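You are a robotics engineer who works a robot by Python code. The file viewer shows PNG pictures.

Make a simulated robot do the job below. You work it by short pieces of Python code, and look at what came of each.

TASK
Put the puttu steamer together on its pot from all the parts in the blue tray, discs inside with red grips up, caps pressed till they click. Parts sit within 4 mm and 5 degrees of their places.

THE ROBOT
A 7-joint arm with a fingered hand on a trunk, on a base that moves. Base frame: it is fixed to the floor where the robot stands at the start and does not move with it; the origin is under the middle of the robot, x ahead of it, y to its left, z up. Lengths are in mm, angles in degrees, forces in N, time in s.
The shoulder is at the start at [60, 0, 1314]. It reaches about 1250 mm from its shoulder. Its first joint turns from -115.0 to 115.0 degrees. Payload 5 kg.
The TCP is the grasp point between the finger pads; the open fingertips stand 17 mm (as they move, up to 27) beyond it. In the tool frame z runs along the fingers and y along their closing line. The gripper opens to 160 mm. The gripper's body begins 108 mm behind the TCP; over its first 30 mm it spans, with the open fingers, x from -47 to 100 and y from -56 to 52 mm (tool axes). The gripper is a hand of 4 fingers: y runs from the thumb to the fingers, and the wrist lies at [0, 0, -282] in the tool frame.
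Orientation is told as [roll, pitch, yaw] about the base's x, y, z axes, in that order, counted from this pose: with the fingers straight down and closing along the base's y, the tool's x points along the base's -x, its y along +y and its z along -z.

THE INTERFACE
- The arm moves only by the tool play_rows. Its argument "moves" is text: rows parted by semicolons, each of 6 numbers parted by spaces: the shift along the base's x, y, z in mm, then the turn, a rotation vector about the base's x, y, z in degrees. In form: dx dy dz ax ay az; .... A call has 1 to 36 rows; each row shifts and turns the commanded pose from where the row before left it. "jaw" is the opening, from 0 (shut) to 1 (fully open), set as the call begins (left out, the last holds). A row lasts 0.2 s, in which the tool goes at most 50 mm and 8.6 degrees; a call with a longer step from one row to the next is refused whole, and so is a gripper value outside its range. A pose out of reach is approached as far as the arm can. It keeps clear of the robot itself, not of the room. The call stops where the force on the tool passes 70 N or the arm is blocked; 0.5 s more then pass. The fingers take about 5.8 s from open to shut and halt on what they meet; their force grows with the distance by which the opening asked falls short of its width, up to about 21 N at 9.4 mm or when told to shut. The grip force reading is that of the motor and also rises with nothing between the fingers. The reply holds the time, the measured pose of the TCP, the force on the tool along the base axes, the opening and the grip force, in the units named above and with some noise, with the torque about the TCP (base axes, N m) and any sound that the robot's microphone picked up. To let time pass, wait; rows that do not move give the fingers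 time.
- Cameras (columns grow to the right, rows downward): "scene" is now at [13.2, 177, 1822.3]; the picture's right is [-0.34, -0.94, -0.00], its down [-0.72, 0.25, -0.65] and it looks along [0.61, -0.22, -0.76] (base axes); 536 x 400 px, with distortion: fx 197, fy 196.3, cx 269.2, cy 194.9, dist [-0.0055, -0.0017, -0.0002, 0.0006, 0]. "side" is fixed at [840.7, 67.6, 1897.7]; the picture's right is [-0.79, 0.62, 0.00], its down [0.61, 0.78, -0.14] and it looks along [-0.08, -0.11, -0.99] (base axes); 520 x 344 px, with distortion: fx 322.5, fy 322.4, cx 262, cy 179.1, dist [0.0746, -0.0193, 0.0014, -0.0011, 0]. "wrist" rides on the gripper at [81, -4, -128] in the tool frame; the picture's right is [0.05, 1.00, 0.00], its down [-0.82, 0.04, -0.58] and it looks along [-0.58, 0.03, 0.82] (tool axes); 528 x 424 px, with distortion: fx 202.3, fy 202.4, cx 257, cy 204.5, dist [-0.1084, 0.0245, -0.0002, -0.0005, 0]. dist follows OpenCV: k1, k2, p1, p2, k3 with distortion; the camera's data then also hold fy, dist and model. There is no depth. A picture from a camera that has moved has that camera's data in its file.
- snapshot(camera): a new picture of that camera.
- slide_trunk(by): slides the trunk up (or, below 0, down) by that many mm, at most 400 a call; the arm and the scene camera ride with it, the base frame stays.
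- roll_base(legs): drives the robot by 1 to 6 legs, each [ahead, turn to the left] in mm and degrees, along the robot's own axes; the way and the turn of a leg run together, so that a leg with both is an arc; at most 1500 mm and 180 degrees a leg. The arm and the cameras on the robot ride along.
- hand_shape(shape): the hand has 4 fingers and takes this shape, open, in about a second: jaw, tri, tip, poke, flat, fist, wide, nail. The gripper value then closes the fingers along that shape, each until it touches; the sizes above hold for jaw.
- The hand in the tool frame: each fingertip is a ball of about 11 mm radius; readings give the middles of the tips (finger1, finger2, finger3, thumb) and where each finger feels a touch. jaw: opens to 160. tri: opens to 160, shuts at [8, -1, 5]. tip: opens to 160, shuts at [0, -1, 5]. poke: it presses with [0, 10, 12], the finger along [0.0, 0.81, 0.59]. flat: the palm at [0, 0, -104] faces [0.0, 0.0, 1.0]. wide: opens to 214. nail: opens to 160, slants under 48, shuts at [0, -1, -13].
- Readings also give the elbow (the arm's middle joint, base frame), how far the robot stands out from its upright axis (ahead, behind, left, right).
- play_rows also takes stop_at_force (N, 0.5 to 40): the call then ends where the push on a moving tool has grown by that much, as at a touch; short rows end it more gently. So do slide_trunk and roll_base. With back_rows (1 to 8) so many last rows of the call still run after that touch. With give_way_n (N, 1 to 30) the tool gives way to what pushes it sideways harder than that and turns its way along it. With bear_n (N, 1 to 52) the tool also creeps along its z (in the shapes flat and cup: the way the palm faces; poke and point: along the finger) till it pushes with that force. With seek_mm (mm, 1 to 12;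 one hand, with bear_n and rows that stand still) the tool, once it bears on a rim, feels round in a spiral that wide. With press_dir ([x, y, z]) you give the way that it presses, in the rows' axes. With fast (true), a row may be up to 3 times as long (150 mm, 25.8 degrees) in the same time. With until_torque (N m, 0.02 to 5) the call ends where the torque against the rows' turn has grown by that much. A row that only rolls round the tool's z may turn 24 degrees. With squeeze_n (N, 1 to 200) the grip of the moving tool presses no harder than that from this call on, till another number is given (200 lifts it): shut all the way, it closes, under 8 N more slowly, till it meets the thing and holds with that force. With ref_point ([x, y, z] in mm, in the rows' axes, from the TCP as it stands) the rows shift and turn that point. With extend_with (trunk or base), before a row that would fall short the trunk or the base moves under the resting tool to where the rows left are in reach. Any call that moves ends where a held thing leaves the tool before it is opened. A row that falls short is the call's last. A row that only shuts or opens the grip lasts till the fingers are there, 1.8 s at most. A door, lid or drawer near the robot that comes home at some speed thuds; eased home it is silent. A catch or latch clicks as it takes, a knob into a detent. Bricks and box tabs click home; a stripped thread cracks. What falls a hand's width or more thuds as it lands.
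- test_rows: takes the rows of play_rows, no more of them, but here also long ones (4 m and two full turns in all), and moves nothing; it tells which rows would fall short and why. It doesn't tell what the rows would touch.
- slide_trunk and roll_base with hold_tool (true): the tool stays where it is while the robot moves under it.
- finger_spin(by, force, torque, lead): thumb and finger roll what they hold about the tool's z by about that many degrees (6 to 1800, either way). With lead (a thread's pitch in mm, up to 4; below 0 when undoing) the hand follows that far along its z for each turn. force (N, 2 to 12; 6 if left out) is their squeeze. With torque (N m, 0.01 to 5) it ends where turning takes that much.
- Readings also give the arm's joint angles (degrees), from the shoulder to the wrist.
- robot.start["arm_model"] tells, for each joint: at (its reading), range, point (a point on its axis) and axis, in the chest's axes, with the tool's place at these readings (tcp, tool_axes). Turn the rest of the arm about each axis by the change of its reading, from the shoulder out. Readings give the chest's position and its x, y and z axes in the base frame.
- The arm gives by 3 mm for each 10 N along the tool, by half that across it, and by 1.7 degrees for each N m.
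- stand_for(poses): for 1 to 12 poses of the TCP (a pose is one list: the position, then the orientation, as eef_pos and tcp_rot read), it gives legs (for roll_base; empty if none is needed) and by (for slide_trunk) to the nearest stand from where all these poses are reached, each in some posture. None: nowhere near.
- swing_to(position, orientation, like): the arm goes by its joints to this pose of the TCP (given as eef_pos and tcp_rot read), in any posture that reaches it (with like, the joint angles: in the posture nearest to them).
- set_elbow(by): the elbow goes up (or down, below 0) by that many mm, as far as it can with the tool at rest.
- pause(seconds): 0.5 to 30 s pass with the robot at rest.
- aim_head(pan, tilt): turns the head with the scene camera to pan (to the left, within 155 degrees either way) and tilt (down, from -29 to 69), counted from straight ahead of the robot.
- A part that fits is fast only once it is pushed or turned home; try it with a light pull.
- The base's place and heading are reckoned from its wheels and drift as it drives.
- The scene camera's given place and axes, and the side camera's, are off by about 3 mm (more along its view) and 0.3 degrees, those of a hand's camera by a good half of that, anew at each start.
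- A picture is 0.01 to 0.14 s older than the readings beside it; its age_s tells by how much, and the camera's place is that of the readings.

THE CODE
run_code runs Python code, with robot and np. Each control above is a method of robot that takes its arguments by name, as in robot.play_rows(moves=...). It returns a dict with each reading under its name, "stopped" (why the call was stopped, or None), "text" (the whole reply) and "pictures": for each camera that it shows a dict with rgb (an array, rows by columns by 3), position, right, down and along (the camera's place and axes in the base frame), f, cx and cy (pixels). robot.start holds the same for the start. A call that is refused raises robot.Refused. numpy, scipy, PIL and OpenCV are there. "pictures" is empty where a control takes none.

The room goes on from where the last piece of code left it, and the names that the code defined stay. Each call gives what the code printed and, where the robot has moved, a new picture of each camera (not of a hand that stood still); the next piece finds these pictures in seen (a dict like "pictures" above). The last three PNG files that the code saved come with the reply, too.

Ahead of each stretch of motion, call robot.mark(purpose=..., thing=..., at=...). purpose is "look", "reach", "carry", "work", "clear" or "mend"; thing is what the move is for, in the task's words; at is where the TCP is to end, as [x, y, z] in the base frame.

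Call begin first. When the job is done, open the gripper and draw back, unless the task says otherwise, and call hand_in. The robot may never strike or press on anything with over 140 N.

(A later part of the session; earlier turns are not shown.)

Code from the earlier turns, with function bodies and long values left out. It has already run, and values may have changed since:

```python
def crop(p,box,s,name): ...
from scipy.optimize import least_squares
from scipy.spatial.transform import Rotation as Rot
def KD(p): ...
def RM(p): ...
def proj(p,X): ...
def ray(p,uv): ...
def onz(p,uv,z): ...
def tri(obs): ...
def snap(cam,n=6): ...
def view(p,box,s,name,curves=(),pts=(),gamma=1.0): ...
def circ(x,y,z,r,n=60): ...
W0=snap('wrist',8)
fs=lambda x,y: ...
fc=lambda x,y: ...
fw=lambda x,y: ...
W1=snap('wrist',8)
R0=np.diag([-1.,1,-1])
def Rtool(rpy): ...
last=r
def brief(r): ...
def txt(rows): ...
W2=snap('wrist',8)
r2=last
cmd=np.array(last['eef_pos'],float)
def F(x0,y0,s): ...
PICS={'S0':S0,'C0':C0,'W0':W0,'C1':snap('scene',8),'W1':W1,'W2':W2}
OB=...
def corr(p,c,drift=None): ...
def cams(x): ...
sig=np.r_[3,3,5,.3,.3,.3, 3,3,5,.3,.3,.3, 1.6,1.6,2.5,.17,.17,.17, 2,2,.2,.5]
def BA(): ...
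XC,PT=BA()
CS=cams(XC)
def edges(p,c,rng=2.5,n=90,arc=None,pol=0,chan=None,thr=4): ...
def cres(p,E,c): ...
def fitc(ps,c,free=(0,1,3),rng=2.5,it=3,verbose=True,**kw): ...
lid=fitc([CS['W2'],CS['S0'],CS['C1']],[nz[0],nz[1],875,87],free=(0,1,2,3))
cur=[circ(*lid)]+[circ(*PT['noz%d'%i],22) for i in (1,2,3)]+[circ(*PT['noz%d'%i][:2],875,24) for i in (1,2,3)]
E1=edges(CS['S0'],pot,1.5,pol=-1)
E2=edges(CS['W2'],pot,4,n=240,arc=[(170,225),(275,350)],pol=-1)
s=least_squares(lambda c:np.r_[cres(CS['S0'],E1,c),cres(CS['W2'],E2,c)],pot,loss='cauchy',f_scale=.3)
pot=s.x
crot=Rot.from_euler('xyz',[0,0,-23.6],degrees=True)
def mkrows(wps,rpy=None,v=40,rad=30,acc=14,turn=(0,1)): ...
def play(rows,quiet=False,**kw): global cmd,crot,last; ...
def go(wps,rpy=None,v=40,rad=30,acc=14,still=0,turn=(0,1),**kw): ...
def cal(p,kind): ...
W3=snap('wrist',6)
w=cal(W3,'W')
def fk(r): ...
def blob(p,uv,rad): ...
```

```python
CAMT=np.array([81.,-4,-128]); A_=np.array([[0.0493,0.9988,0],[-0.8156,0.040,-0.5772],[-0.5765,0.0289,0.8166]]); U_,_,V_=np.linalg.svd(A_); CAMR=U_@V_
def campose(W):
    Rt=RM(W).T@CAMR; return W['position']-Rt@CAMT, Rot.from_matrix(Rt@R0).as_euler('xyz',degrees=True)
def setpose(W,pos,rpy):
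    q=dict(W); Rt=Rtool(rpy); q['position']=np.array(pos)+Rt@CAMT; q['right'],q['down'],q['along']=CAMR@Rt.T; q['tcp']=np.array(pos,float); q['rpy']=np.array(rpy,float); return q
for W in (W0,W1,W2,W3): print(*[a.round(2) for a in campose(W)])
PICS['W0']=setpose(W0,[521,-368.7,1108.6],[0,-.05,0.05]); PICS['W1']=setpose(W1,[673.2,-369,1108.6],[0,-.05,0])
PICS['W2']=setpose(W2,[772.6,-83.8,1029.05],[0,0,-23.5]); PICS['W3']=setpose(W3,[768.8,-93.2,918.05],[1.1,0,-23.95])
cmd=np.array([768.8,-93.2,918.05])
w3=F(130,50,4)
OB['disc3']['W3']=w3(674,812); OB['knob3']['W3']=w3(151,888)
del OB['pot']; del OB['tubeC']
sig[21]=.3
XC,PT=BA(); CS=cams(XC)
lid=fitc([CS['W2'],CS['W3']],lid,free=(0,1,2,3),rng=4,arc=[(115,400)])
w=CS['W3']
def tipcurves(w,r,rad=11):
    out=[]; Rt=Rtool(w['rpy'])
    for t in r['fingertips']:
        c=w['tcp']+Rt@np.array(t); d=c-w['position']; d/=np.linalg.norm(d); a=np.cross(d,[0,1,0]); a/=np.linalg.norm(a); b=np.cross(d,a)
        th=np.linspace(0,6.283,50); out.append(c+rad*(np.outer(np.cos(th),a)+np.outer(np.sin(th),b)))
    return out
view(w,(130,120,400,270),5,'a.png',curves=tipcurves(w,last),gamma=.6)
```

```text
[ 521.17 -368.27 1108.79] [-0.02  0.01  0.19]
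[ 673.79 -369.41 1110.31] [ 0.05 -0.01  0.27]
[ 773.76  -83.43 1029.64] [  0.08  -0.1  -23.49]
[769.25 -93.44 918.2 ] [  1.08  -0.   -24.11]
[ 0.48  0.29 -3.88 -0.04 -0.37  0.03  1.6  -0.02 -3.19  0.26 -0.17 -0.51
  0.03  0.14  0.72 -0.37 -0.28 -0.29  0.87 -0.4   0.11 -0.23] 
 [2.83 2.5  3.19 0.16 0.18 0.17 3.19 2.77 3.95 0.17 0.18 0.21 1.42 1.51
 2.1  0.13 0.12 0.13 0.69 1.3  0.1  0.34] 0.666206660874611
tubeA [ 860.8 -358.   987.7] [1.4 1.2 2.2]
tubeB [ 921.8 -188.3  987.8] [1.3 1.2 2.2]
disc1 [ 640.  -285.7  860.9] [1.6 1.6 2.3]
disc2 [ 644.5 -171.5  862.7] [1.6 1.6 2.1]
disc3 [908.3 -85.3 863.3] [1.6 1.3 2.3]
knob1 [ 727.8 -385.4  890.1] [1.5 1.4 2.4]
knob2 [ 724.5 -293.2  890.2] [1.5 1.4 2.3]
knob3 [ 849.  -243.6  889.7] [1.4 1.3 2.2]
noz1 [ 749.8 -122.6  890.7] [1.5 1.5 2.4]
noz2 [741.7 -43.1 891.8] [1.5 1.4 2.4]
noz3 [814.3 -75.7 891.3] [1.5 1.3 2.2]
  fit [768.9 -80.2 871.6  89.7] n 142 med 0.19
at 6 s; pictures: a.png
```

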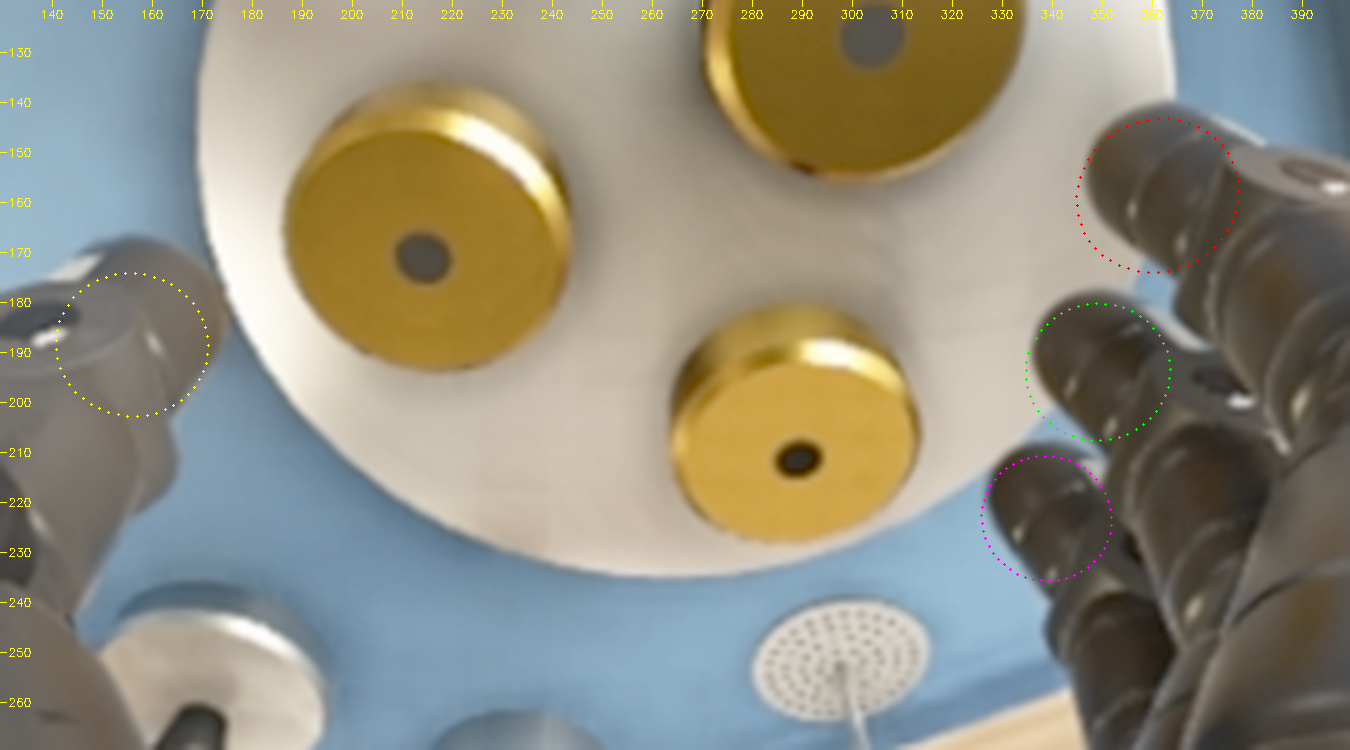

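```python
robot.mark(purpose='reach',thing='steamer lid with three nozzles',at=[764.4,-90.8,890])
d=np.array([764.4,-90.8,902])-cmd
rows=[[*(d/4),0,0,0]]*4+[[0,0,-3,0,0,0]]*2+[[0,0,-1.2,0,0,0]]*9
play(rows,stop_at_force=2.5)
```

```text
time: 8.4
eef_pos: [765.0, -90.3, 894.0]
tcp_rot: [0.9, -0.1, -24.0]
force: [0.2, 0.3, 2.6]
torque: [-0.14, 0.08, 0.01]
width: 128.6
finger_force: 0.1
fingertips: [[30.2, 74.9, 7.0], [0.0, 75.1, 7.2], [-29.9, 74.8, 6.3], [-0.3, -77.0, 3.9]]
touch: [-, -, -, [0.0, -77.7, 15.1]]
joint angles: [17.6, 49.0, 9.1, 117.1, -23.7, 15.2, -54.4]
joints allow a turn about the tool's z of: [310.0, -160.0]
stopped in row 11: the force on the tool changed by as much as was asked; the commanded pose now lies on the row's line, as far along as the tool got
cmd [765.  -90.3 894. ] [  1.1   0.  -24. ] stopped: stopped in row 11: the force on the tool changed by as much as was asked; the commanded pose now lies on the row's line, as far along as the tool got
at 8 s; pictures: scene, wrist, side
```

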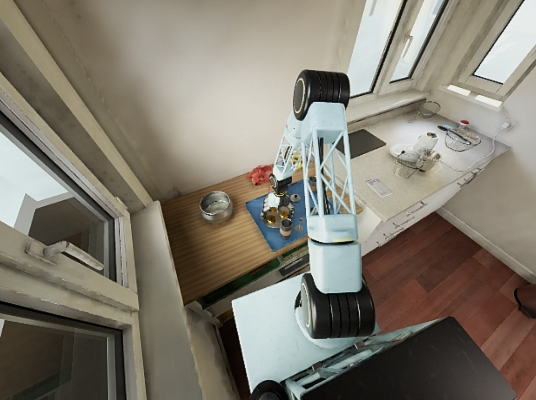

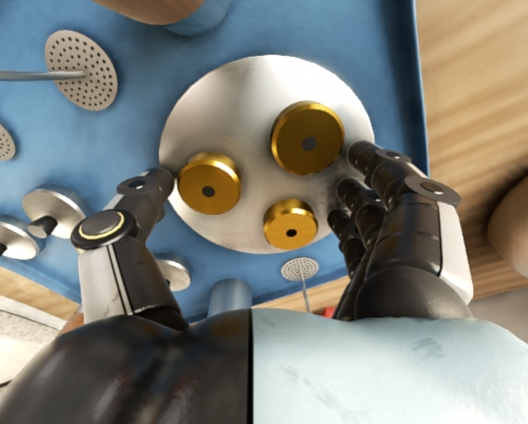

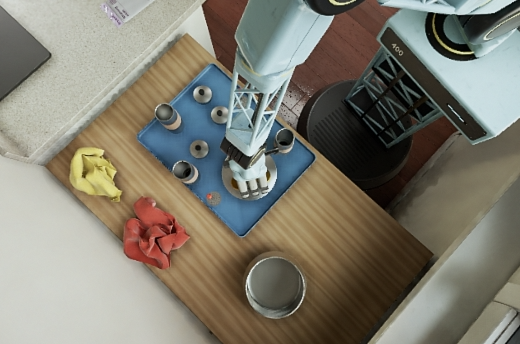

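```python
W4=snap('wrist',4); r4=last; print(campose(W4),fk(last))
cmd=np.array([764.4,-90.8,893.5])
robot.mark(purpose='reach',thing='steamer lid with three nozzles',at=[764.4,-90.8,894])
play([[0,0,0.8,0,0,0]]+[[0]*6]*5,jaw=0.62)
W5=snap('wrist',4); r5=last; print(campose(W5),fk(last))
view(W5,(110,40,410,290),4,'a.png',gamma=.7)
```

```text
(array([765.91367285, -90.34905957, 895.64184741]), array([  0.86358157,  -0.04737699, -23.98243516])) [765.26878452 -90.66413313 894.71338859]
time: 10.7
eef_pos: [765.4, -90.1, 895.5]
tcp_rot: [1.1, -0.1, -24.3]
force: [-0.4, -0.9, 2.6]
mean force: [-0.77, -1.35, 2.7]
torque: [0.17, -0.04, -0.01]
width: 105.1
finger_force: 13.8
fingertips: [[30.0, 65.5, 6.5], [-0.2, 58.7, 6.0], [-29.7, 64.6, 7.4], [-0.5, -68.5, 3.9]]
touch: [[32.3, 58.0, 6.4], [0.1, 60.0, 19.6], [-33.2, 57.6, 6.6], [-0.1, -60.9, 5.2]]
joint angles: [18.0, 49.0, 9.5, 117.2, -23.6, 15.1, -54.6]
joints allow a turn about the tool's z of: [310.0, -160.0]
cmd [764.4 -90.8 894.3] [  1.1   0.  -24. ] stopped: None 

(array([765.0878392 , -89.82336741, 896.23305408]), array([  1.21123925,  -0.08471243, -24.01937675])) [764.90427883 -89.48121152 894.93996585]
at 11 s; pictures: scene, wrist, side, a.png
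```

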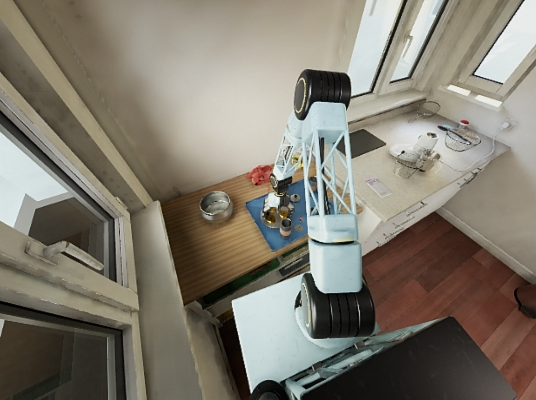

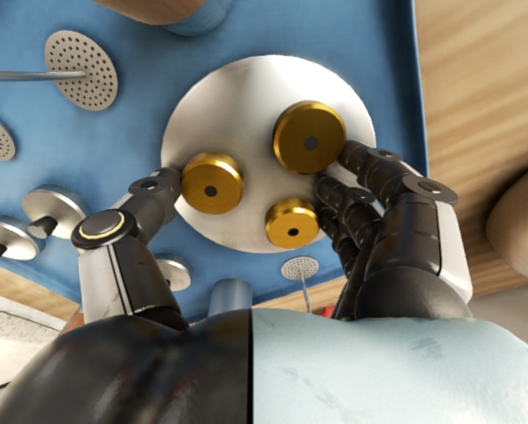

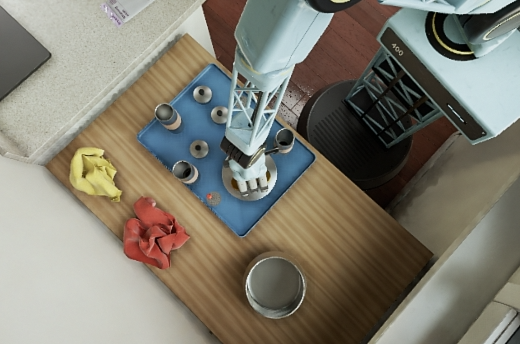

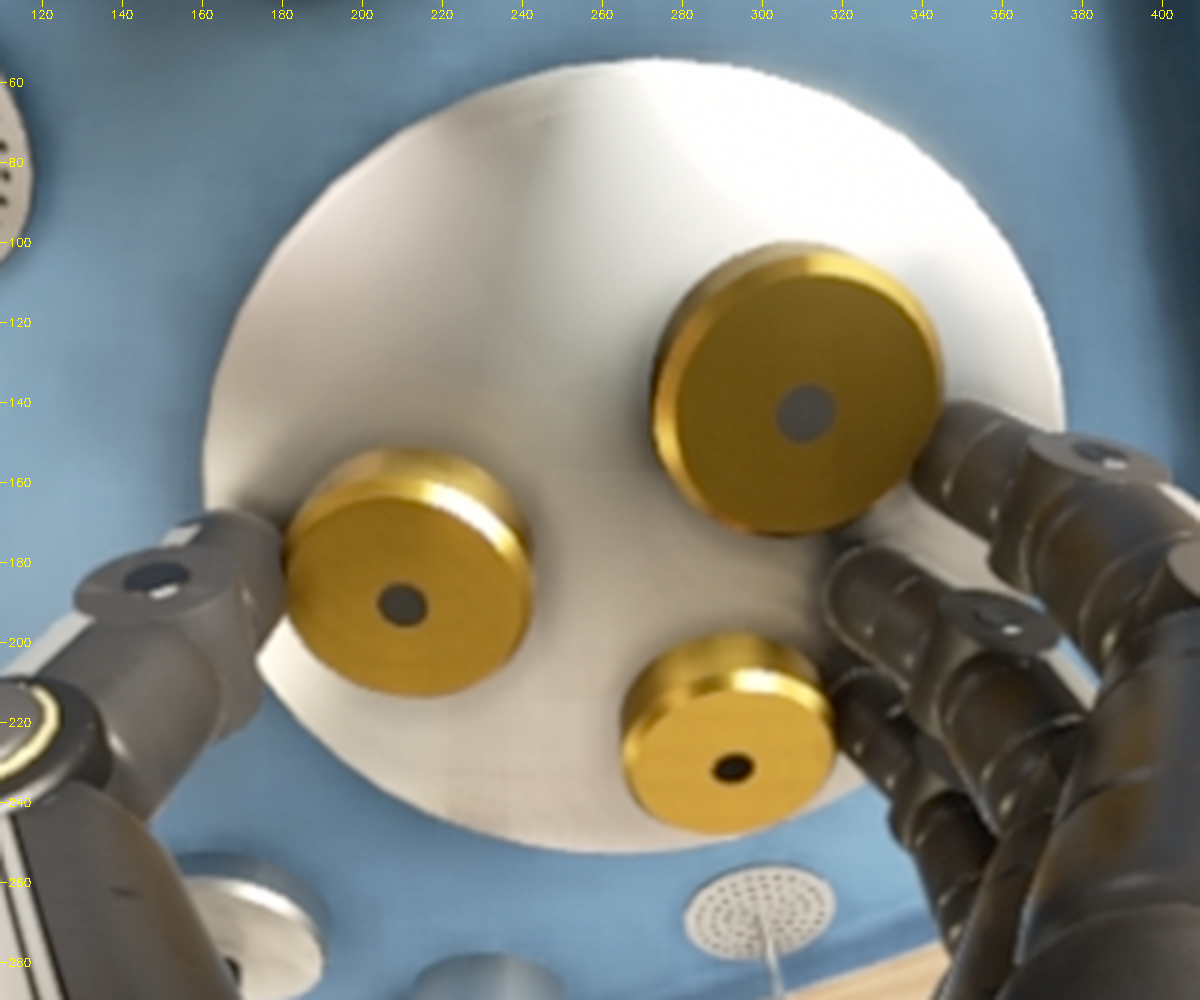

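```python
cmd=np.array([765.0,-90.0,894.7])
robot.mark(purpose='carry',thing='steamer lid with three nozzles',at=[911,222,975])
r=go([cmd+[0,0,25]],v=10,acc=4)
t=r.get('touch'); print(t)
if not r['stopped'] and r['finger_force']>8 and r['force'][2]<-0.5:
    go([[765,-90,1005],[835,60,1025]],v=35,acc=10,rad=50)
W6=snap('wrist',6); r6=last; print(campose(W6),fk(last))
view(W6,(110,0,528,290),3,'a.png',gamma=.8)
```

```text
time: 12.0
eef_pos: [766.8, -91.6, 920.2]
tcp_rot: [1.0, -0.1, -24.0]
force: [-0.2, 0.1, -3.0]
torque: [-0.04, 0.03, 0.01]
width: 105.1
finger_force: 13.2
fingertips: [[30.0, 65.5, 6.5], [-0.2, 58.7, 6.0], [-29.6, 64.4, 6.5], [-0.5, -68.5, 3.9]]
touch: [[32.3, 58.3, 5.9], [-0.1, 61.1, 17.6], [-33.5, 56.8, 6.0], [0.0, -60.1, 4.8]]
joint angles: [19.0, 46.3, 10.8, 117.8, -23.2, 17.4, -55.1]
joints allow a turn about the tool's z of: [310.0, -160.0]
cmd [765.  -90.  919.7] [  1.1   0.  -24. ] stopped: None 

[[32.3, 58.3, 5.9], [-0.1, 61.1, 17.6], [-33.5, 56.8, 6.0], [0.0, -60.1, 4.8]]
time: 14.5
eef_pos: [835.2, 58.9, 1025.8]
tcp_rot: [1.2, 0.1, -24.1]
force: [0.2, 0.1, -2.7]
torque: [-0.03, 0.04, 0.0]
width: 105.2
finger_force: 13.4
fingertips: [[30.0, 65.5, 6.5], [-0.2, 58.7, 6.0], [-29.6, 64.4, 6.5], [-0.5, -68.5, 3.9]]
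touch: [[32.2, 57.8, 5.6], [-0.4, 60.4, 17.6], [-32.6, 57.1, 6.6], [0.1, -60.1, 5.1]]
joint angles: [8.1, 39.8, 16.5, 109.9, -17.9, 32.1, -45.9]
joints allow a turn about the tool's z of: [280.0, -160.0]
cmd [ 835.   60. 1025.] [  1.1   0.  -24. ] stopped: None 

(array([ 837.32155303,   59.73976064, 1025.07913642]), array([  1.2120026 ,   0.09498628, -24.02065088])) [ 835.88586315   59.97492558 1024.9393279 ]
at 14 s; pictures: scene, wrist, side, a.png
```

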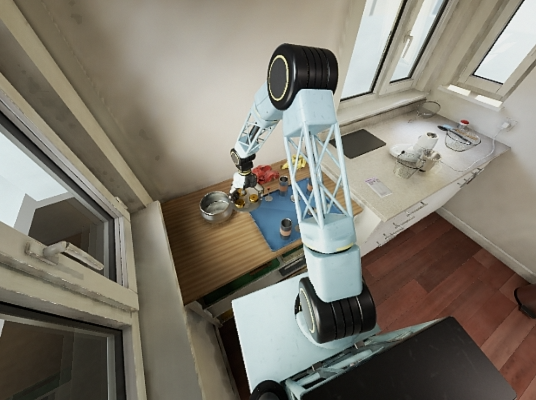

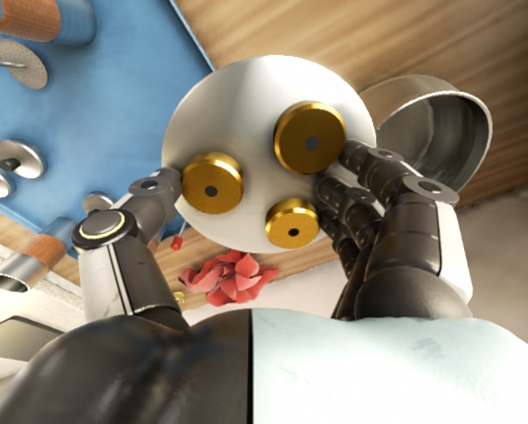

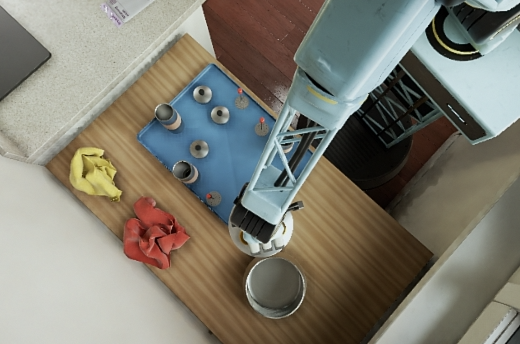

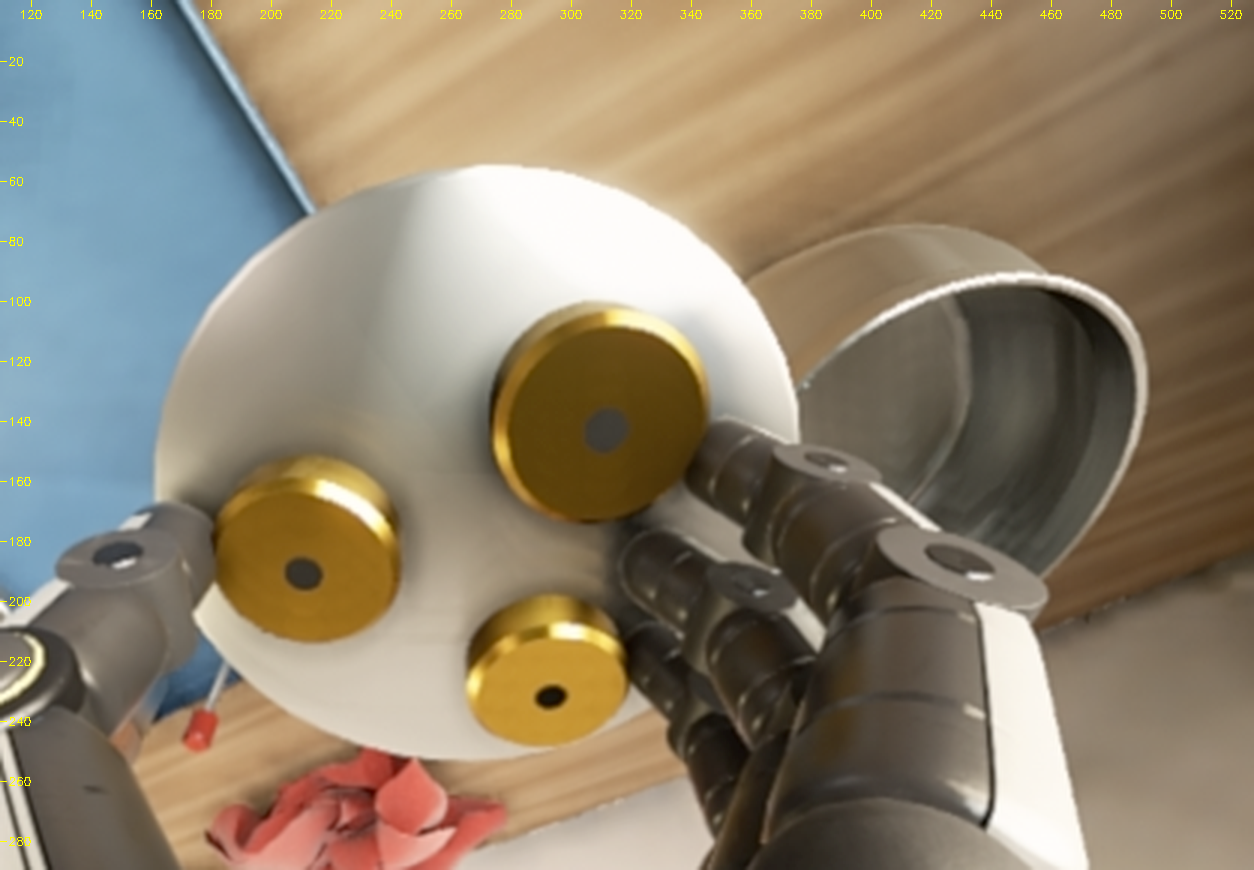

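```python
S6=snap('side',6); C6=snap('scene',6)
PICS['W4']=setpose(W4,[765.4,-90.5,894.7],[.9,-.05,-24.0]); PICS['W6']=setpose(W6,[836.0,59.4,1025.3],[1.18,0.05,-24.05]); PICS['S6']=S6
def cams(x,pp=None):
    out={}
    for k,p in PICS.items():
        c={'S':x[0:6],'C':x[6:12],'W':x[12:18]}[k[0]]
        if pp is not None and k in pp: c=c+pp[k]
        q=corr(p,c,x[18:21] if (k in('C0','W0') or k[0]=='S') else None); q['cx']=p['cx']+x[21]; q['cy']=p['cy']+x[21]; out[k]=q
    return out
CS=cams(XC)
for i in (1,2,3):
    n='noz%d'%i; OB[n]['W4']=blob(CS['W4'],proj(CS['W4'],PT[n])[0],11)
CI={}; CE={}
def addc(name,c,views,**kw):
    CI.setdefault(name,np.array(c,float)); CE.setdefault(name,{})
    for k,arc in views.items():
        print(name,k,end=''); cc=fitc(CS[k],c,arc=arc,rng=kw.get('rng',3),pol=kw.get('pol',0),free=kw.get('free',(0,1,3)))
        CE[name][k]=edges(CS[k],cc,1.2,arc=arc,pol=kw.get('pol',0),n=48)
addc('lid',[769,-80.3,873,89.3],{'S0':None,'W2':None,'W3':[(115,400)],'W4':[(120,225),(270,385)]})
addc('pot',[915,232,953,82.5],{'S0':None,'W6':[(50,215)],'W2':[(170,225),(275,350)]},pol=-1,free=(0,1))
addc('tubeA',[*PT['tubeA'],24.2],{'S0':None,'W0':None,'W1':None},pol=1,rng=2)
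addc('tubeB',[*PT['tubeB'],24.2],{'S0':None,'W0':None,'W2':None},pol=1,rng=2)
addc('tubeC',[631,-80.5,988,24.2],{'S0':None,'W1':None,'W2':None},pol=1,rng=3,free=(0,1))
OB.pop('tubeA',0); OB.pop('tubeB',0)
def BA2(extra=None):
    names=list(OB); cn=list(CI); wk=[k for k in PICS if k[0]!='S']
    x0=np.r_[XC,np.zeros(6*len(wk)),np.concatenate([PT[n] for n in names]),np.concatenate([CI[n] for n in cn])]
    a=22; b=a+6*len(wk); c_=b+3*len(names)
    def un(x): return dict(zip(wk,x[a:b].reshape(-1,6))),dict(zip(names,x[b:c_].reshape(-1,3))),dict(zip(cn,x[c_:].reshape(-1,4)))
    def res(x):
        pp,pt,ci=un(x); cs=cams(x,pp); o=[x[:22]/sig,(x[a:b].reshape(-1,6)/[.5,.5,.5,.07,.07,.07]).ravel()]
        for n in names:
            for k,uv in OB[n].items(): o.append((proj(cs[k],pt[n])[0]-uv)/(.12 if (n[:3]=='noz' and k[0]=='W') else .25 if k[0]!='W' else .4))
        for n in cn:
            for k,E in CE[n].items(): o.append(cres(cs[k],E,ci[n])/.6)
        if extra: o.append(np.array(extra(x,pt,ci,cs)))
        return np.concatenate(o)
    s=least_squares(res,x0,loss='soft_l1',f_scale=1.5,max_nfev=8,x_scale='jac')
    sd=np.sqrt(np.diag(np.linalg.inv(s.jac.T@s.jac)))
    print(s.x[:22].round(2),'\n',sd[:22].round(2),np.sqrt(np.mean(s.fun**2)))
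    pp,pt,ci=un(s.x)
    for n,v in {**pp,**pt,**ci}.items(): print(n,v.round(2 if n in pp else 1))
    return s.x[:22],pp,pt,ci
import time; t0=time.time()
XC,PP,PT,CI=BA2(); CS=cams(XC,PP); print(time.time()-t0)
w=cal(PICS['W6'],'W'); Rt=Rtool(w['rpy'])
zt=np.mean([PT['noz%d'%i][2] for i in (1,2,3)])-895.3+1025.3
N6=np.array([onz(w,blob(w,u,11),zt) for u in [(210.5,190.5),(311,142.5),(293,232)]]); print(N6.round(1),((N6-w['tcp'])@Rt).round(1),((N6.mean(0)-w['tcp'])@Rt).round(1),N6.mean(0)-w['tcp'])
```

```text
lid S0  fit [768.7 -79.9 873.   89.3] n 90 med 0.1
lid W2  fit [768.5 -80.3 873.   89.3] n 90 med 0.11
lid W3  fit [768.4 -80.  873.   89. ] n 70 med 0.19
lid W4  fit [769.4 -80.8 873.   89.2] n 55 med 0.1
pot S0  fit [915.8 234.1 953.   82.5] n 88 med 0.31
pot W6  fit [916.4 235.2 953.   82.5] n 42 med 0.19
pot W2  fit [916.8 233.2 953.   82.5] n 25 med 0.2
tubeA S0  fit [ 860.9 -356.1  987.7   24.7] n 90 med 0.1
tubeA W0  fit [ 860.8 -358.2  987.7   23.5] n 90 med 0.2
tubeA W1  fit [ 861.2 -358.7  987.7   24. ] n 90 med 0.1
tubeB S0  fit [ 921.7 -186.9  987.8   24.4] n 90 med 0.12
tubeB W0  fit [ 921.7 -188.7  987.8   22.9] n 90 med 0.2
tubeB W2  fit [ 922.2 -189.1  987.8   24. ] n 90 med 0.15
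tubeC S0  fit [630.6 -80.7 988.   24.2] n 90 med 0.11
tubeC W1  fit [632.2 -78.7 988.   24.2] n 76 med 0.22
tubeC W2  fit [631.5 -82.  988.   24.2] n 30 med 0.4
[ 0.26  0.1  -3.72 -0.05 -0.36 -0.    1.46  0.05 -2.72  0.26 -0.17 -0.43
  0.06  0.1   0.76 -0.36 -0.28 -0.25  0.9  -0.55  0.1  -0.23] 
 [2.44 2.27 2.69 0.14 0.16 0.15 2.91 2.77 4.11 0.17 0.17 0.26 1.37 1.48
 2.02 0.13 0.11 0.13 1.08 1.42 0.1  0.26] 0.49076341027922876
C0 [-0.06  0.05  0.    0.01  0.01  0.  ]
W0 [ 0.04  0.01 -0.08  0.01 -0.01  0.01]
C1 [ 0.04 -0.04 -0.02 -0.01 -0.01 -0.01]
W1 [ 0.13 -0.1   0.55  0.01  0.    0.07]
W2 [ 0.16 -0.08  0.    0.   -0.02 -0.03]
W3 [-0.06  0.1  -0.11  0.03  0.02 -0.03]
W4 [ 0.19 -0.7  -0.23 -0.07 -0.03  0.  ]
W6 [-0.18 -0.25  0.16 -0.01  0.03  0.01]
disc1 [ 640.1 -286.   861.2]
disc2 [ 644.6 -171.6  862.3]
disc3 [908.3 -85.5 863.4]
knob1 [ 727.7 -385.6  890.6]
knob2 [ 724.4 -293.5  890.5]
knob3 [ 849.1 -243.7  889.7]
noz1 [ 749.8 -122.6  891. ]
noz2 [741.8 -43.1 891.9]
noz3 [814.4 -75.8 891.4]
lid [768.8 -80.2 872.5  89.3]
pot [915.5 232.7 954.3  82.8]
tubeA [ 861.  -358.1  987.6   24.1]
tubeB [ 921.8 -188.4  988.    24. ]
tubeC [631.4 -81.2 989.5  24.6]
2.2283105850219727
[[ 821.8   28.6 1021.4]
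 [ 814.2  108.4 1021.4]
 [ 886.7   75.4 1021.4]] [[  0.4 -34.    3.2]
 [ 39.9  35.7   4.6]
 [-39.8  35.2   4.5]] [ 0.2 12.3  4.1] [ 4.8737517  11.38346807 -3.85757712]
at 14 s; pictures: none, as the robot has not moved
```

```python
cmd=np.array([836.0,59.4,1025.3])
robot.mark(purpose='carry',thing='steamer lid with three nozzles',at=[910.6,221.3,978])
go([[910.6,221.3,1018],[910.6,221.3,1000]],v=35,acc=10,rad=20)
W7=snap('wrist',2); print(campose(W7),fk(last))
play([[0,0,-2,0,0,0]]*14,stop_at_force=5)
W8=snap('wrist',4); S8=snap('side',6); C8=snap('scene',6); r8=last; print(campose(W8),fk(last))
pot=CI['pot']
view(cal(S8,'S'),(230,240,325,335),10,'a.png',curves=[circ(pot[0],pot[1],956,89.3)])
view(cal(C8,'C'),(190,170,250,230),14,'b.png',curves=[circ(pot[0],pot[1],956,89.3)])
```

```text
time: 16.8
eef_pos: [910.1, 222.4, 1000.3]
tcp_rot: [1.3, 0.1, -24.1]
force: [-0.7, -0.5, -2.8]
torque: [0.02, 0.01, -0.01]
width: 105.1
finger_force: 13.6
fingertips: [[30.0, 65.5, 6.5], [-0.2, 58.7, 6.0], [-29.6, 64.4, 6.5], [-0.5, -68.5, 3.9]]
touch: [[32.2, 58.8, 6.5], [1.5, 60.3, 17.9], [-32.9, 57.2, 6.6], [0.5, -59.0, 5.1]]
joint angles: [-6.3, 49.8, 15.6, 92.2, -17.2, 39.6, -35.9]
joints allow a turn about the tool's z of: [260.0, -170.0]
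cmd [ 910.6  221.3 1000. ] [  1.1   0.  -24. ] stopped: None 

(array([911.79325104, 221.98466453, 999.69345979]), array([ 1.22111695e+00,  1.47534678e-02, -2.40211999e+01])) [910.2660839  221.42821444 998.93203352]
time: 20.2
eef_pos: [911.7, 221.5, 976.7]
tcp_rot: [1.1, 0.0, -24.2]
force: [-1.1, 0.2, -0.9]
torque: [-0.15, 0.02, -0.05]
width: 105.2
finger_force: 13.8
fingertips: [[30.0, 65.5, 6.5], [0.5, 58.5, 6.0], [-29.6, 64.4, 6.5], [0.0, -68.2, 4.0]]
touch: [[32.3, 59.6, 5.9], [0.4, 59.8, 17.9], [-33.2, 58.0, 6.0], [-0.5, -60.8, 5.6]]
joint angles: [-6.9, 51.7, 14.9, 91.8, -17.8, 38.0, -35.5]
joints allow a turn about the tool's z of: [260.0, -170.0]
stopped in row 14: the force on the tool changed by as much as was asked; the commanded pose now lies on the row's line, as far along as the tool got
cmd [911.7 221.5 976.7] [  1.1   0.  -24. ] stopped: stopped in row 14: the force on the tool changed by as much as was asked; the commanded pose now lies on the row's line, as far along as the tool got 

(array([910.62465824, 221.5798701 , 976.53786222]), array([  0.97481177,  -0.03625894, -23.91366805])) [911.18302988 221.95243475 976.08280522]
at 20 s; pictures: scene, wrist, side, a.png, b.png
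```

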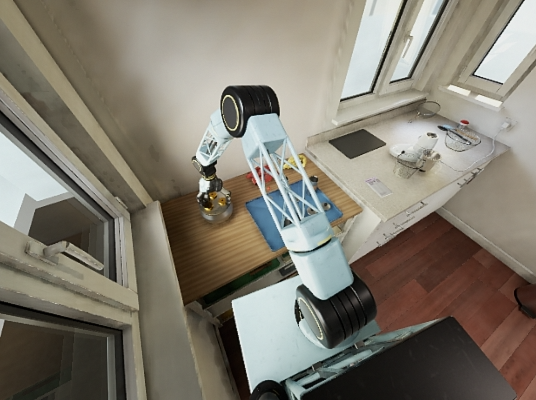

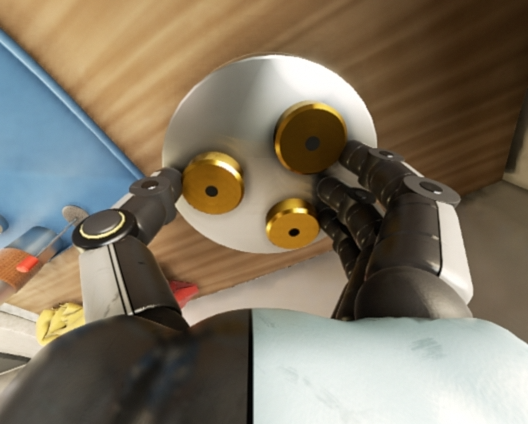

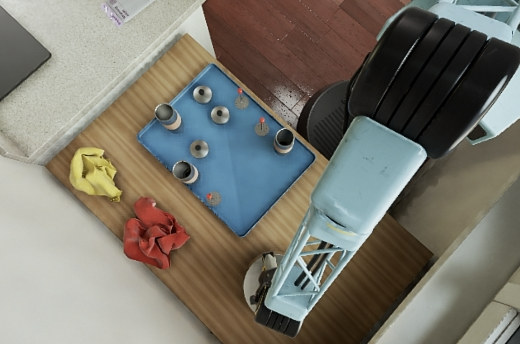

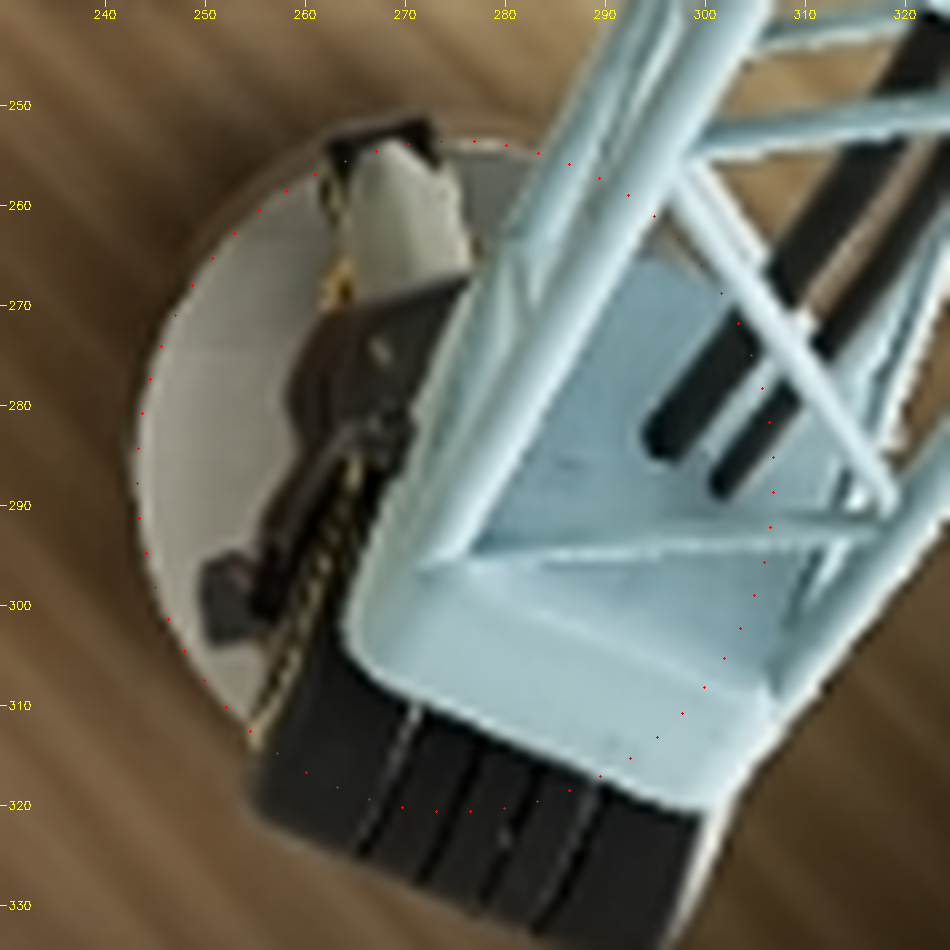

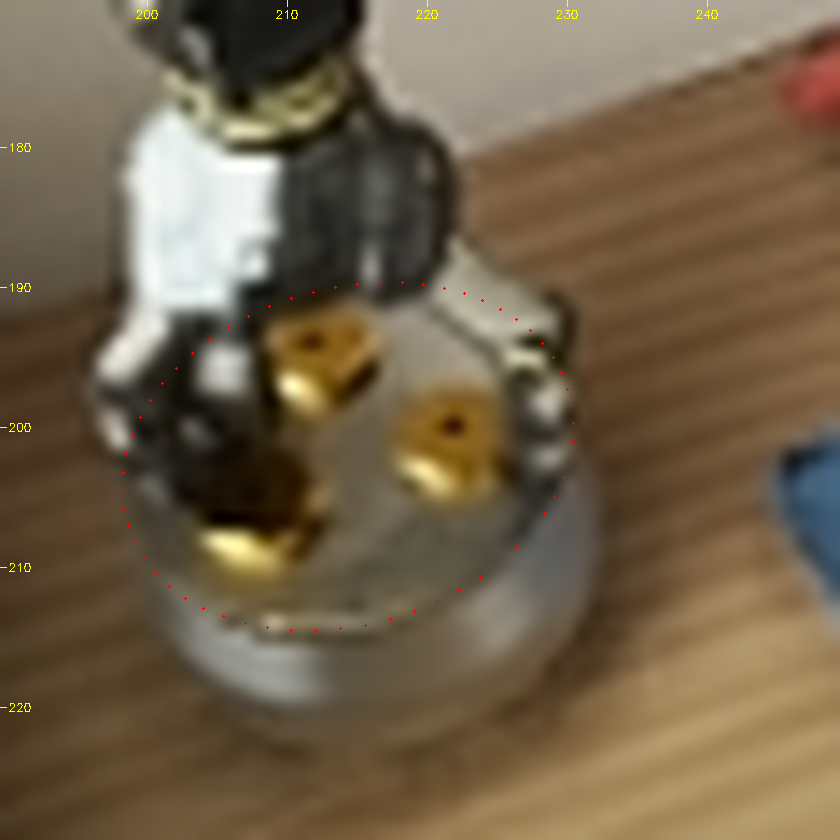

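```python
cmd=np.array([910.9,221.6,976.2])
robot.mark(purpose='carry',thing='steamer lid with three nozzles',at=[910.9,221.6,974.5])
play([[0,0,-1,0,0,0]]*2)
robot.mark(purpose='clear',thing='steamer lid with three nozzles',at=[911,221,1040])
play([[0,0,1.2,0,0,0]]*2+[[0]*6],jaw=0.8)
W9=snap('wrist',4); r9=last; print(campose(W9),fk(last))
```

```text
time: 20.7
eef_pos: [911.7, 221.5, 976.6]
tcp_rot: [1.1, 0.0, -24.2]
force: [-0.7, -0.3, 3.3]
torque: [-0.28, 0.09, -0.04]
width: 104.9
finger_force: 13.4
fingertips: [[30.0, 65.5, 6.5], [0.5, 58.5, 6.0], [-29.6, 64.4, 6.5], [0.0, -68.2, 4.0]]
touch: [[32.0, 58.8, 6.2], [-0.5, 61.8, 18.4], [-33.1, 58.8, 6.7], [0.6, -62.2, 7.2]]
joint angles: [-6.9, 51.8, 14.9, 91.8, -17.8, 38.0, -35.5]
joints allow a turn about the tool's z of: [260.0, -170.0]
cmd [910.9 221.6 974.2] [  1.1   0.  -24. ] stopped: None 

time: 21.8
eef_pos: [911.3, 221.1, 976.7]
tcp_rot: [1.0, 0.1, -24.2]
force: [1.2, 0.7, 1.2]
torque: [-0.07, 0.01, 0.02]
width: 118.2
finger_force: 0.2
fingertips: [[30.1, 73.7, 5.1], [-0.3, 67.7, 6.0], [-29.8, 73.7, 7.2], [0.5, -75.1, 3.6]]
touch: [-, -, -, [-0.2, -73.4, 16.1]]
joint angles: [-7.0, 51.7, 14.8, 91.8, -17.8, 38.1, -35.4]
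joints allow a turn about the tool's z of: [260.0, -170.0]
cmd [910.9 221.6 976.6] [  1.1   0.  -24. ] stopped: None 

(array([911.26595001, 222.53166435, 976.4362074 ]), array([  0.90083983,   0.03007579, -24.03161698])) [910.55870685 221.85963762 976.06787384]
at 22 s; pictures: scene, wrist, side
```

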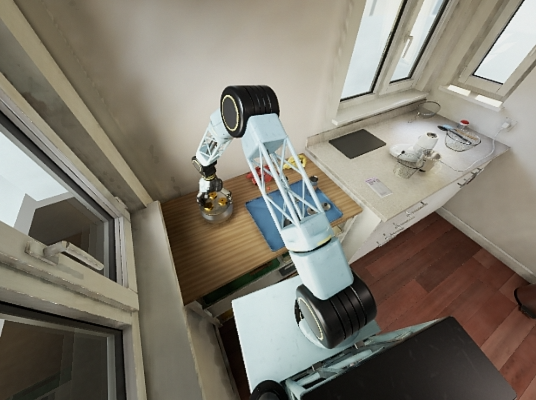

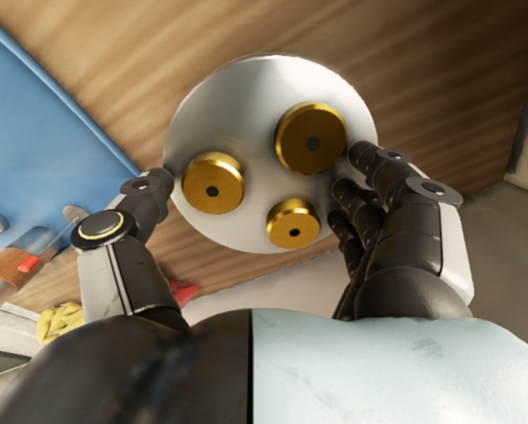

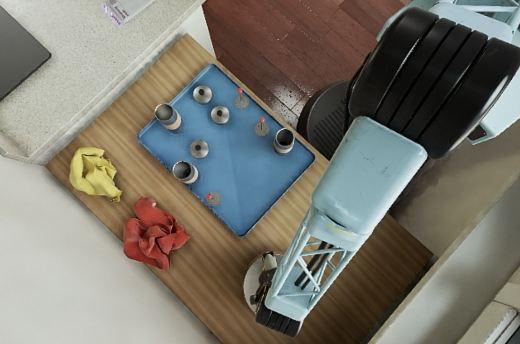

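```python
robot.mark(purpose='clear',thing='steamer lid with three nozzles',at=[911,221.6,1005])
go([[910.9,221.6,1005]],v=20,acc=14,quiet=True)
robot.mark(purpose='reach',thing='first tube',at=[921.8,-188.4,974])
go([[912,190,1045],[921.8,-188.4,1048],[921.8,-188.4,1020]],rpy=[0,0,-24],v=45,acc=14,rad=30,jaw=0.52)
def look(n=4):
    W=snap('wrist',n); p,a=campose(W); e=np.array(last['eef_pos']); f=fk(last)
    est=(p+e+f)/3; rp=(a+np.array(last['tcp_rot']))/2
    print('pose est',est.round(1),'minus cmd',(est-cmd).round(1),'rpy',rp.round(2))
    return W,est,rp
W10,e,rp=look(); S10=snap('side',6); C10=snap('scene',6)
PICS['W10']=setpose(W10,(e+cmd)/2,(rp+[0,0,-24])/2); w=cal(PICS['W10'],'W')
tb=fitc(w,CI['tubeB'],pol=1,rng=3); fitc(w,[*tb[:3],27.3],rng=1.5); fitc(w,CI['tubeB'],pol=1,free=(0,1,2))
view(w,(150,80,390,280),5,'a.png',curves=[circ(*tb),circ(tb[0],tb[1],858,27.2)],gamma=.7)
fitc(cal(S10,'S'),[pot[0],pot[1],954,89.3])
view(cal(S10,'S'),(230,240,325,335),8,'b.png',curves=[circ(pot[0],pot[1],954,89.3)])
```

```text
time: 26.0
eef_pos: [922.4, -188.2, 1020.9]
tcp_rot: [0.1, 0.1, -24.0]
force: [-0.2, 0.1, 0.4]
torque: [-0.01, 0.02, 0.02]
width: 84.1
finger_force: 0.1
fingertips: [[30.8, 51.6, 6.3], [-0.2, 52.5, 6.1], [-29.8, 51.8, 6.7], [-0.3, -55.1, 4.9]]
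joint angles: [26.1, 48.8, 16.3, 91.1, -18.0, 42.7, -67.8]
joints allow a turn about the tool's z of: [290.0, -130.0]
cmd [ 921.8 -188.4 1020. ] [  0.   0. -24.] stopped: None 

pose est [ 922.6 -188.1 1020.2] minus cmd [0.8 0.3 0.2] rpy [  0.06   0.   -23.91]
  fit [ 922.2 -187.   988.    25.1] n 88 med 0.19
  fit [ 921.5 -188.7  988.    26.7] n 63 med 0.29
  fit [ 919.  -185.8  994.8   24. ] n 88 med 0.19
  fit [915.7 232.5 954.   89.4] n 90 med 0.1
at 26 s; pictures: scene, wrist, side, a.png, b.png
```

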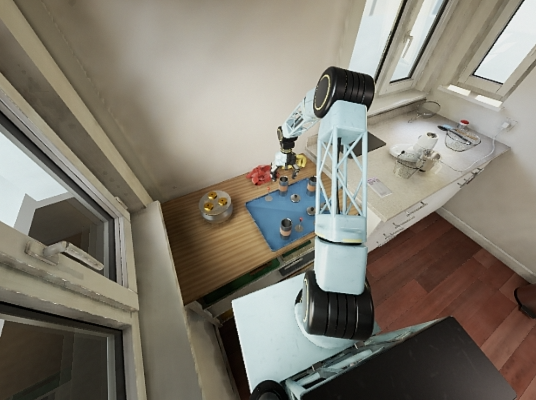

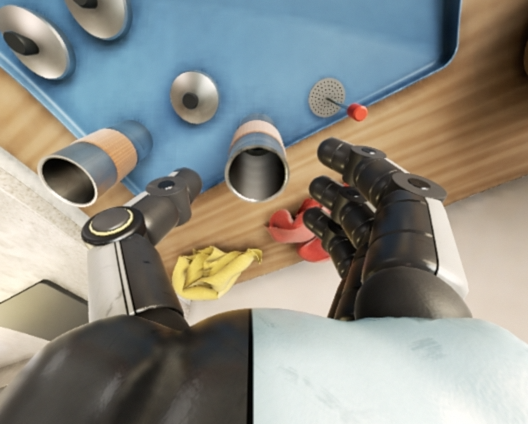

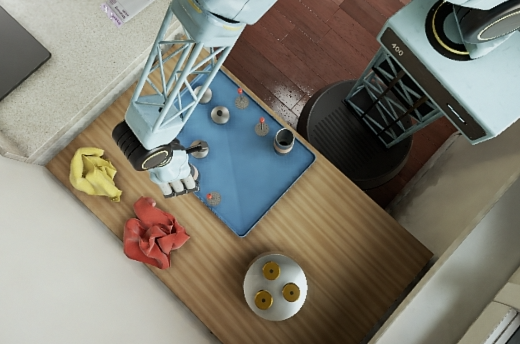

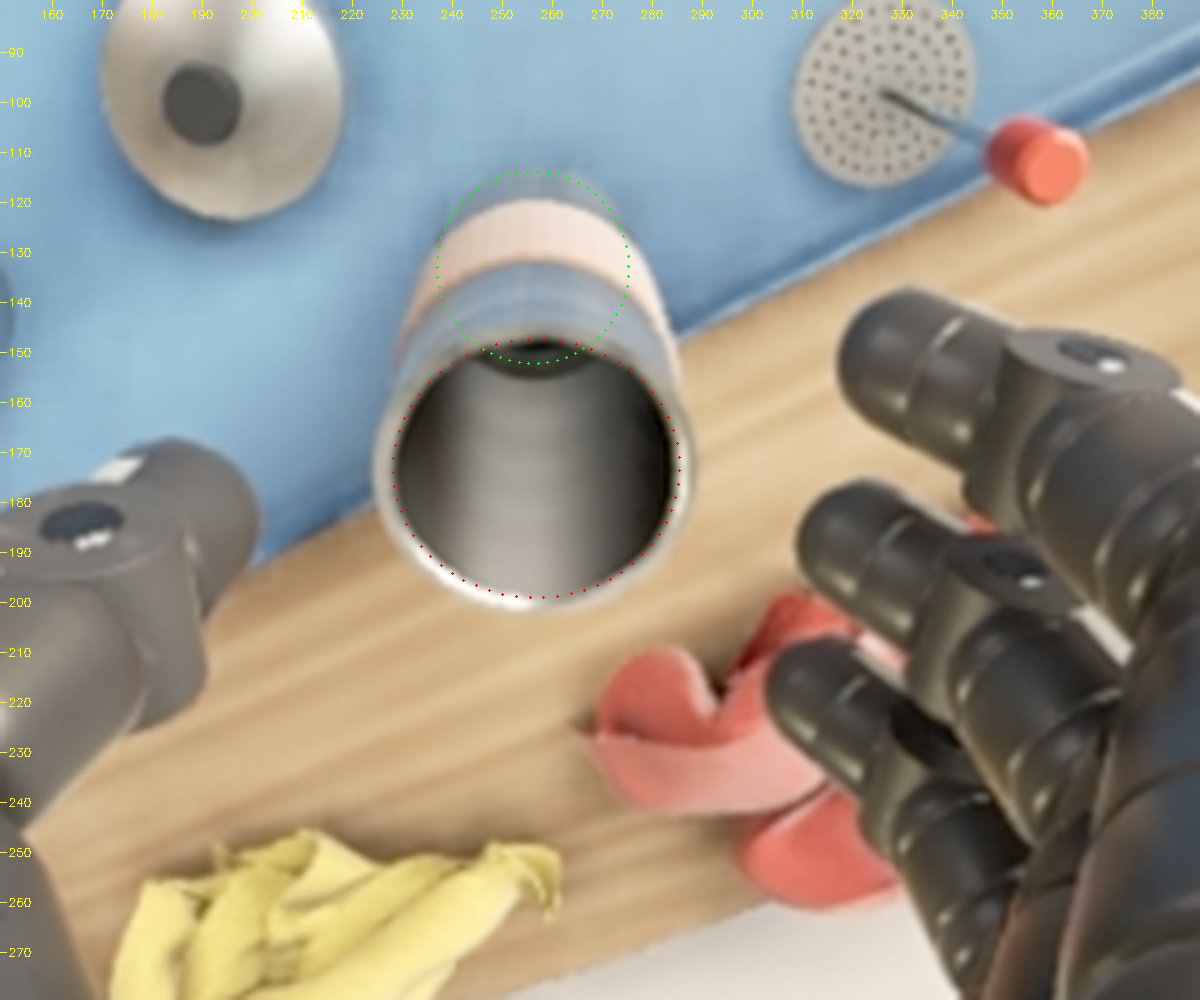

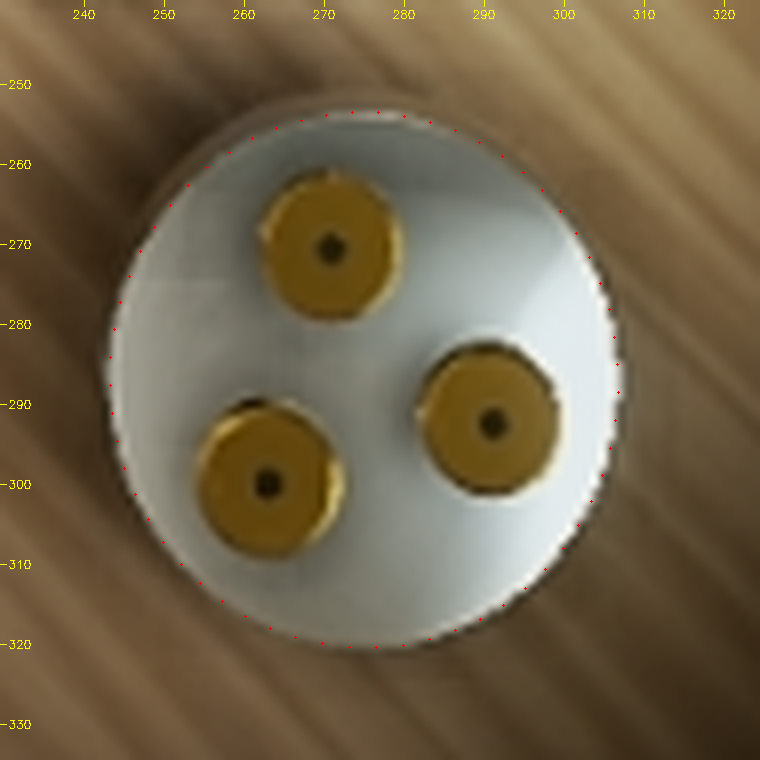

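```python
cmd=cmd+np.array([.6,.2,.1])
CS=cams(XC,PP)
w10=F(150,80,5)
OB['disc3']['W10']=w10(884,92); OB['knob3']['W10']=w10(201,106)
addc('tubeB',[*CI['tubeB'][:3],25],{'W10':None},pol=1); addc('tubeA',[*CI['tubeA'][:3],25],{'W10':None},pol=1,rng=4)
robot.mark(purpose='reach',thing='first tube',at=[922.3,-186,974])
go([[922.3,-186,974]],v=20,acc=8,quiet=True)
W11,e11,rp11=look()
play([[0]*6],jaw=0.0)
W12,e12,rp12=look()
view(W11,(170,100,370,280),4,'a.png',gamma=.7);view(W12,(170,100,370,280),4,'b.png',gamma=.7)
```

```text
tubeB W10  fit [ 922.2 -187.   988.    25.1] n 88 med 0.2
tubeA W10  fit [ 860.8 -358.   987.6   25. ] n 90 med 0.2
pose est [ 921.5 -186.7  974.6] minus cmd [-0.8 -0.7  0.6] rpy [  0.06   0.05 -23.96]
time: 30.9
eef_pos: [921.0, -187.7, 975.1]
tcp_rot: [0.1, 0.1, -24.0]
force: [-0.1, -0.1, 0.7]
mean force: [0.05, 0.19, 0.11]
torque: [0.0, 0.0, 0.0]
width: 38.7
finger_force: 14.8
fingertips: [[29.6, 8.2, 6.4], [-0.8, 34.0, 5.8], [-29.8, 23.5, 5.5], [-0.1, -38.4, 4.1]]
touch: [[22.4, 5.1, 6.2], [-1.1, 27.2, 5.9], [-24.3, 17.6, 6.3], [0.0, -27.9, 3.8]]
joint angles: [25.3, 52.2, 15.1, 91.0, -19.0, 39.3, -67.0]
joints allow a turn about the tool's z of: [290.0, -130.0]
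cmd [ 922.3 -186.   974. ] [  0.   0. -24.] stopped: None 

pose est [ 921.  -187.6  974.9] minus cmd [-1.3 -1.6  0.9] rpy [  0.03   0.06 -23.97]
at 31 s; pictures: scene, wrist, side, a.png, b.png
```

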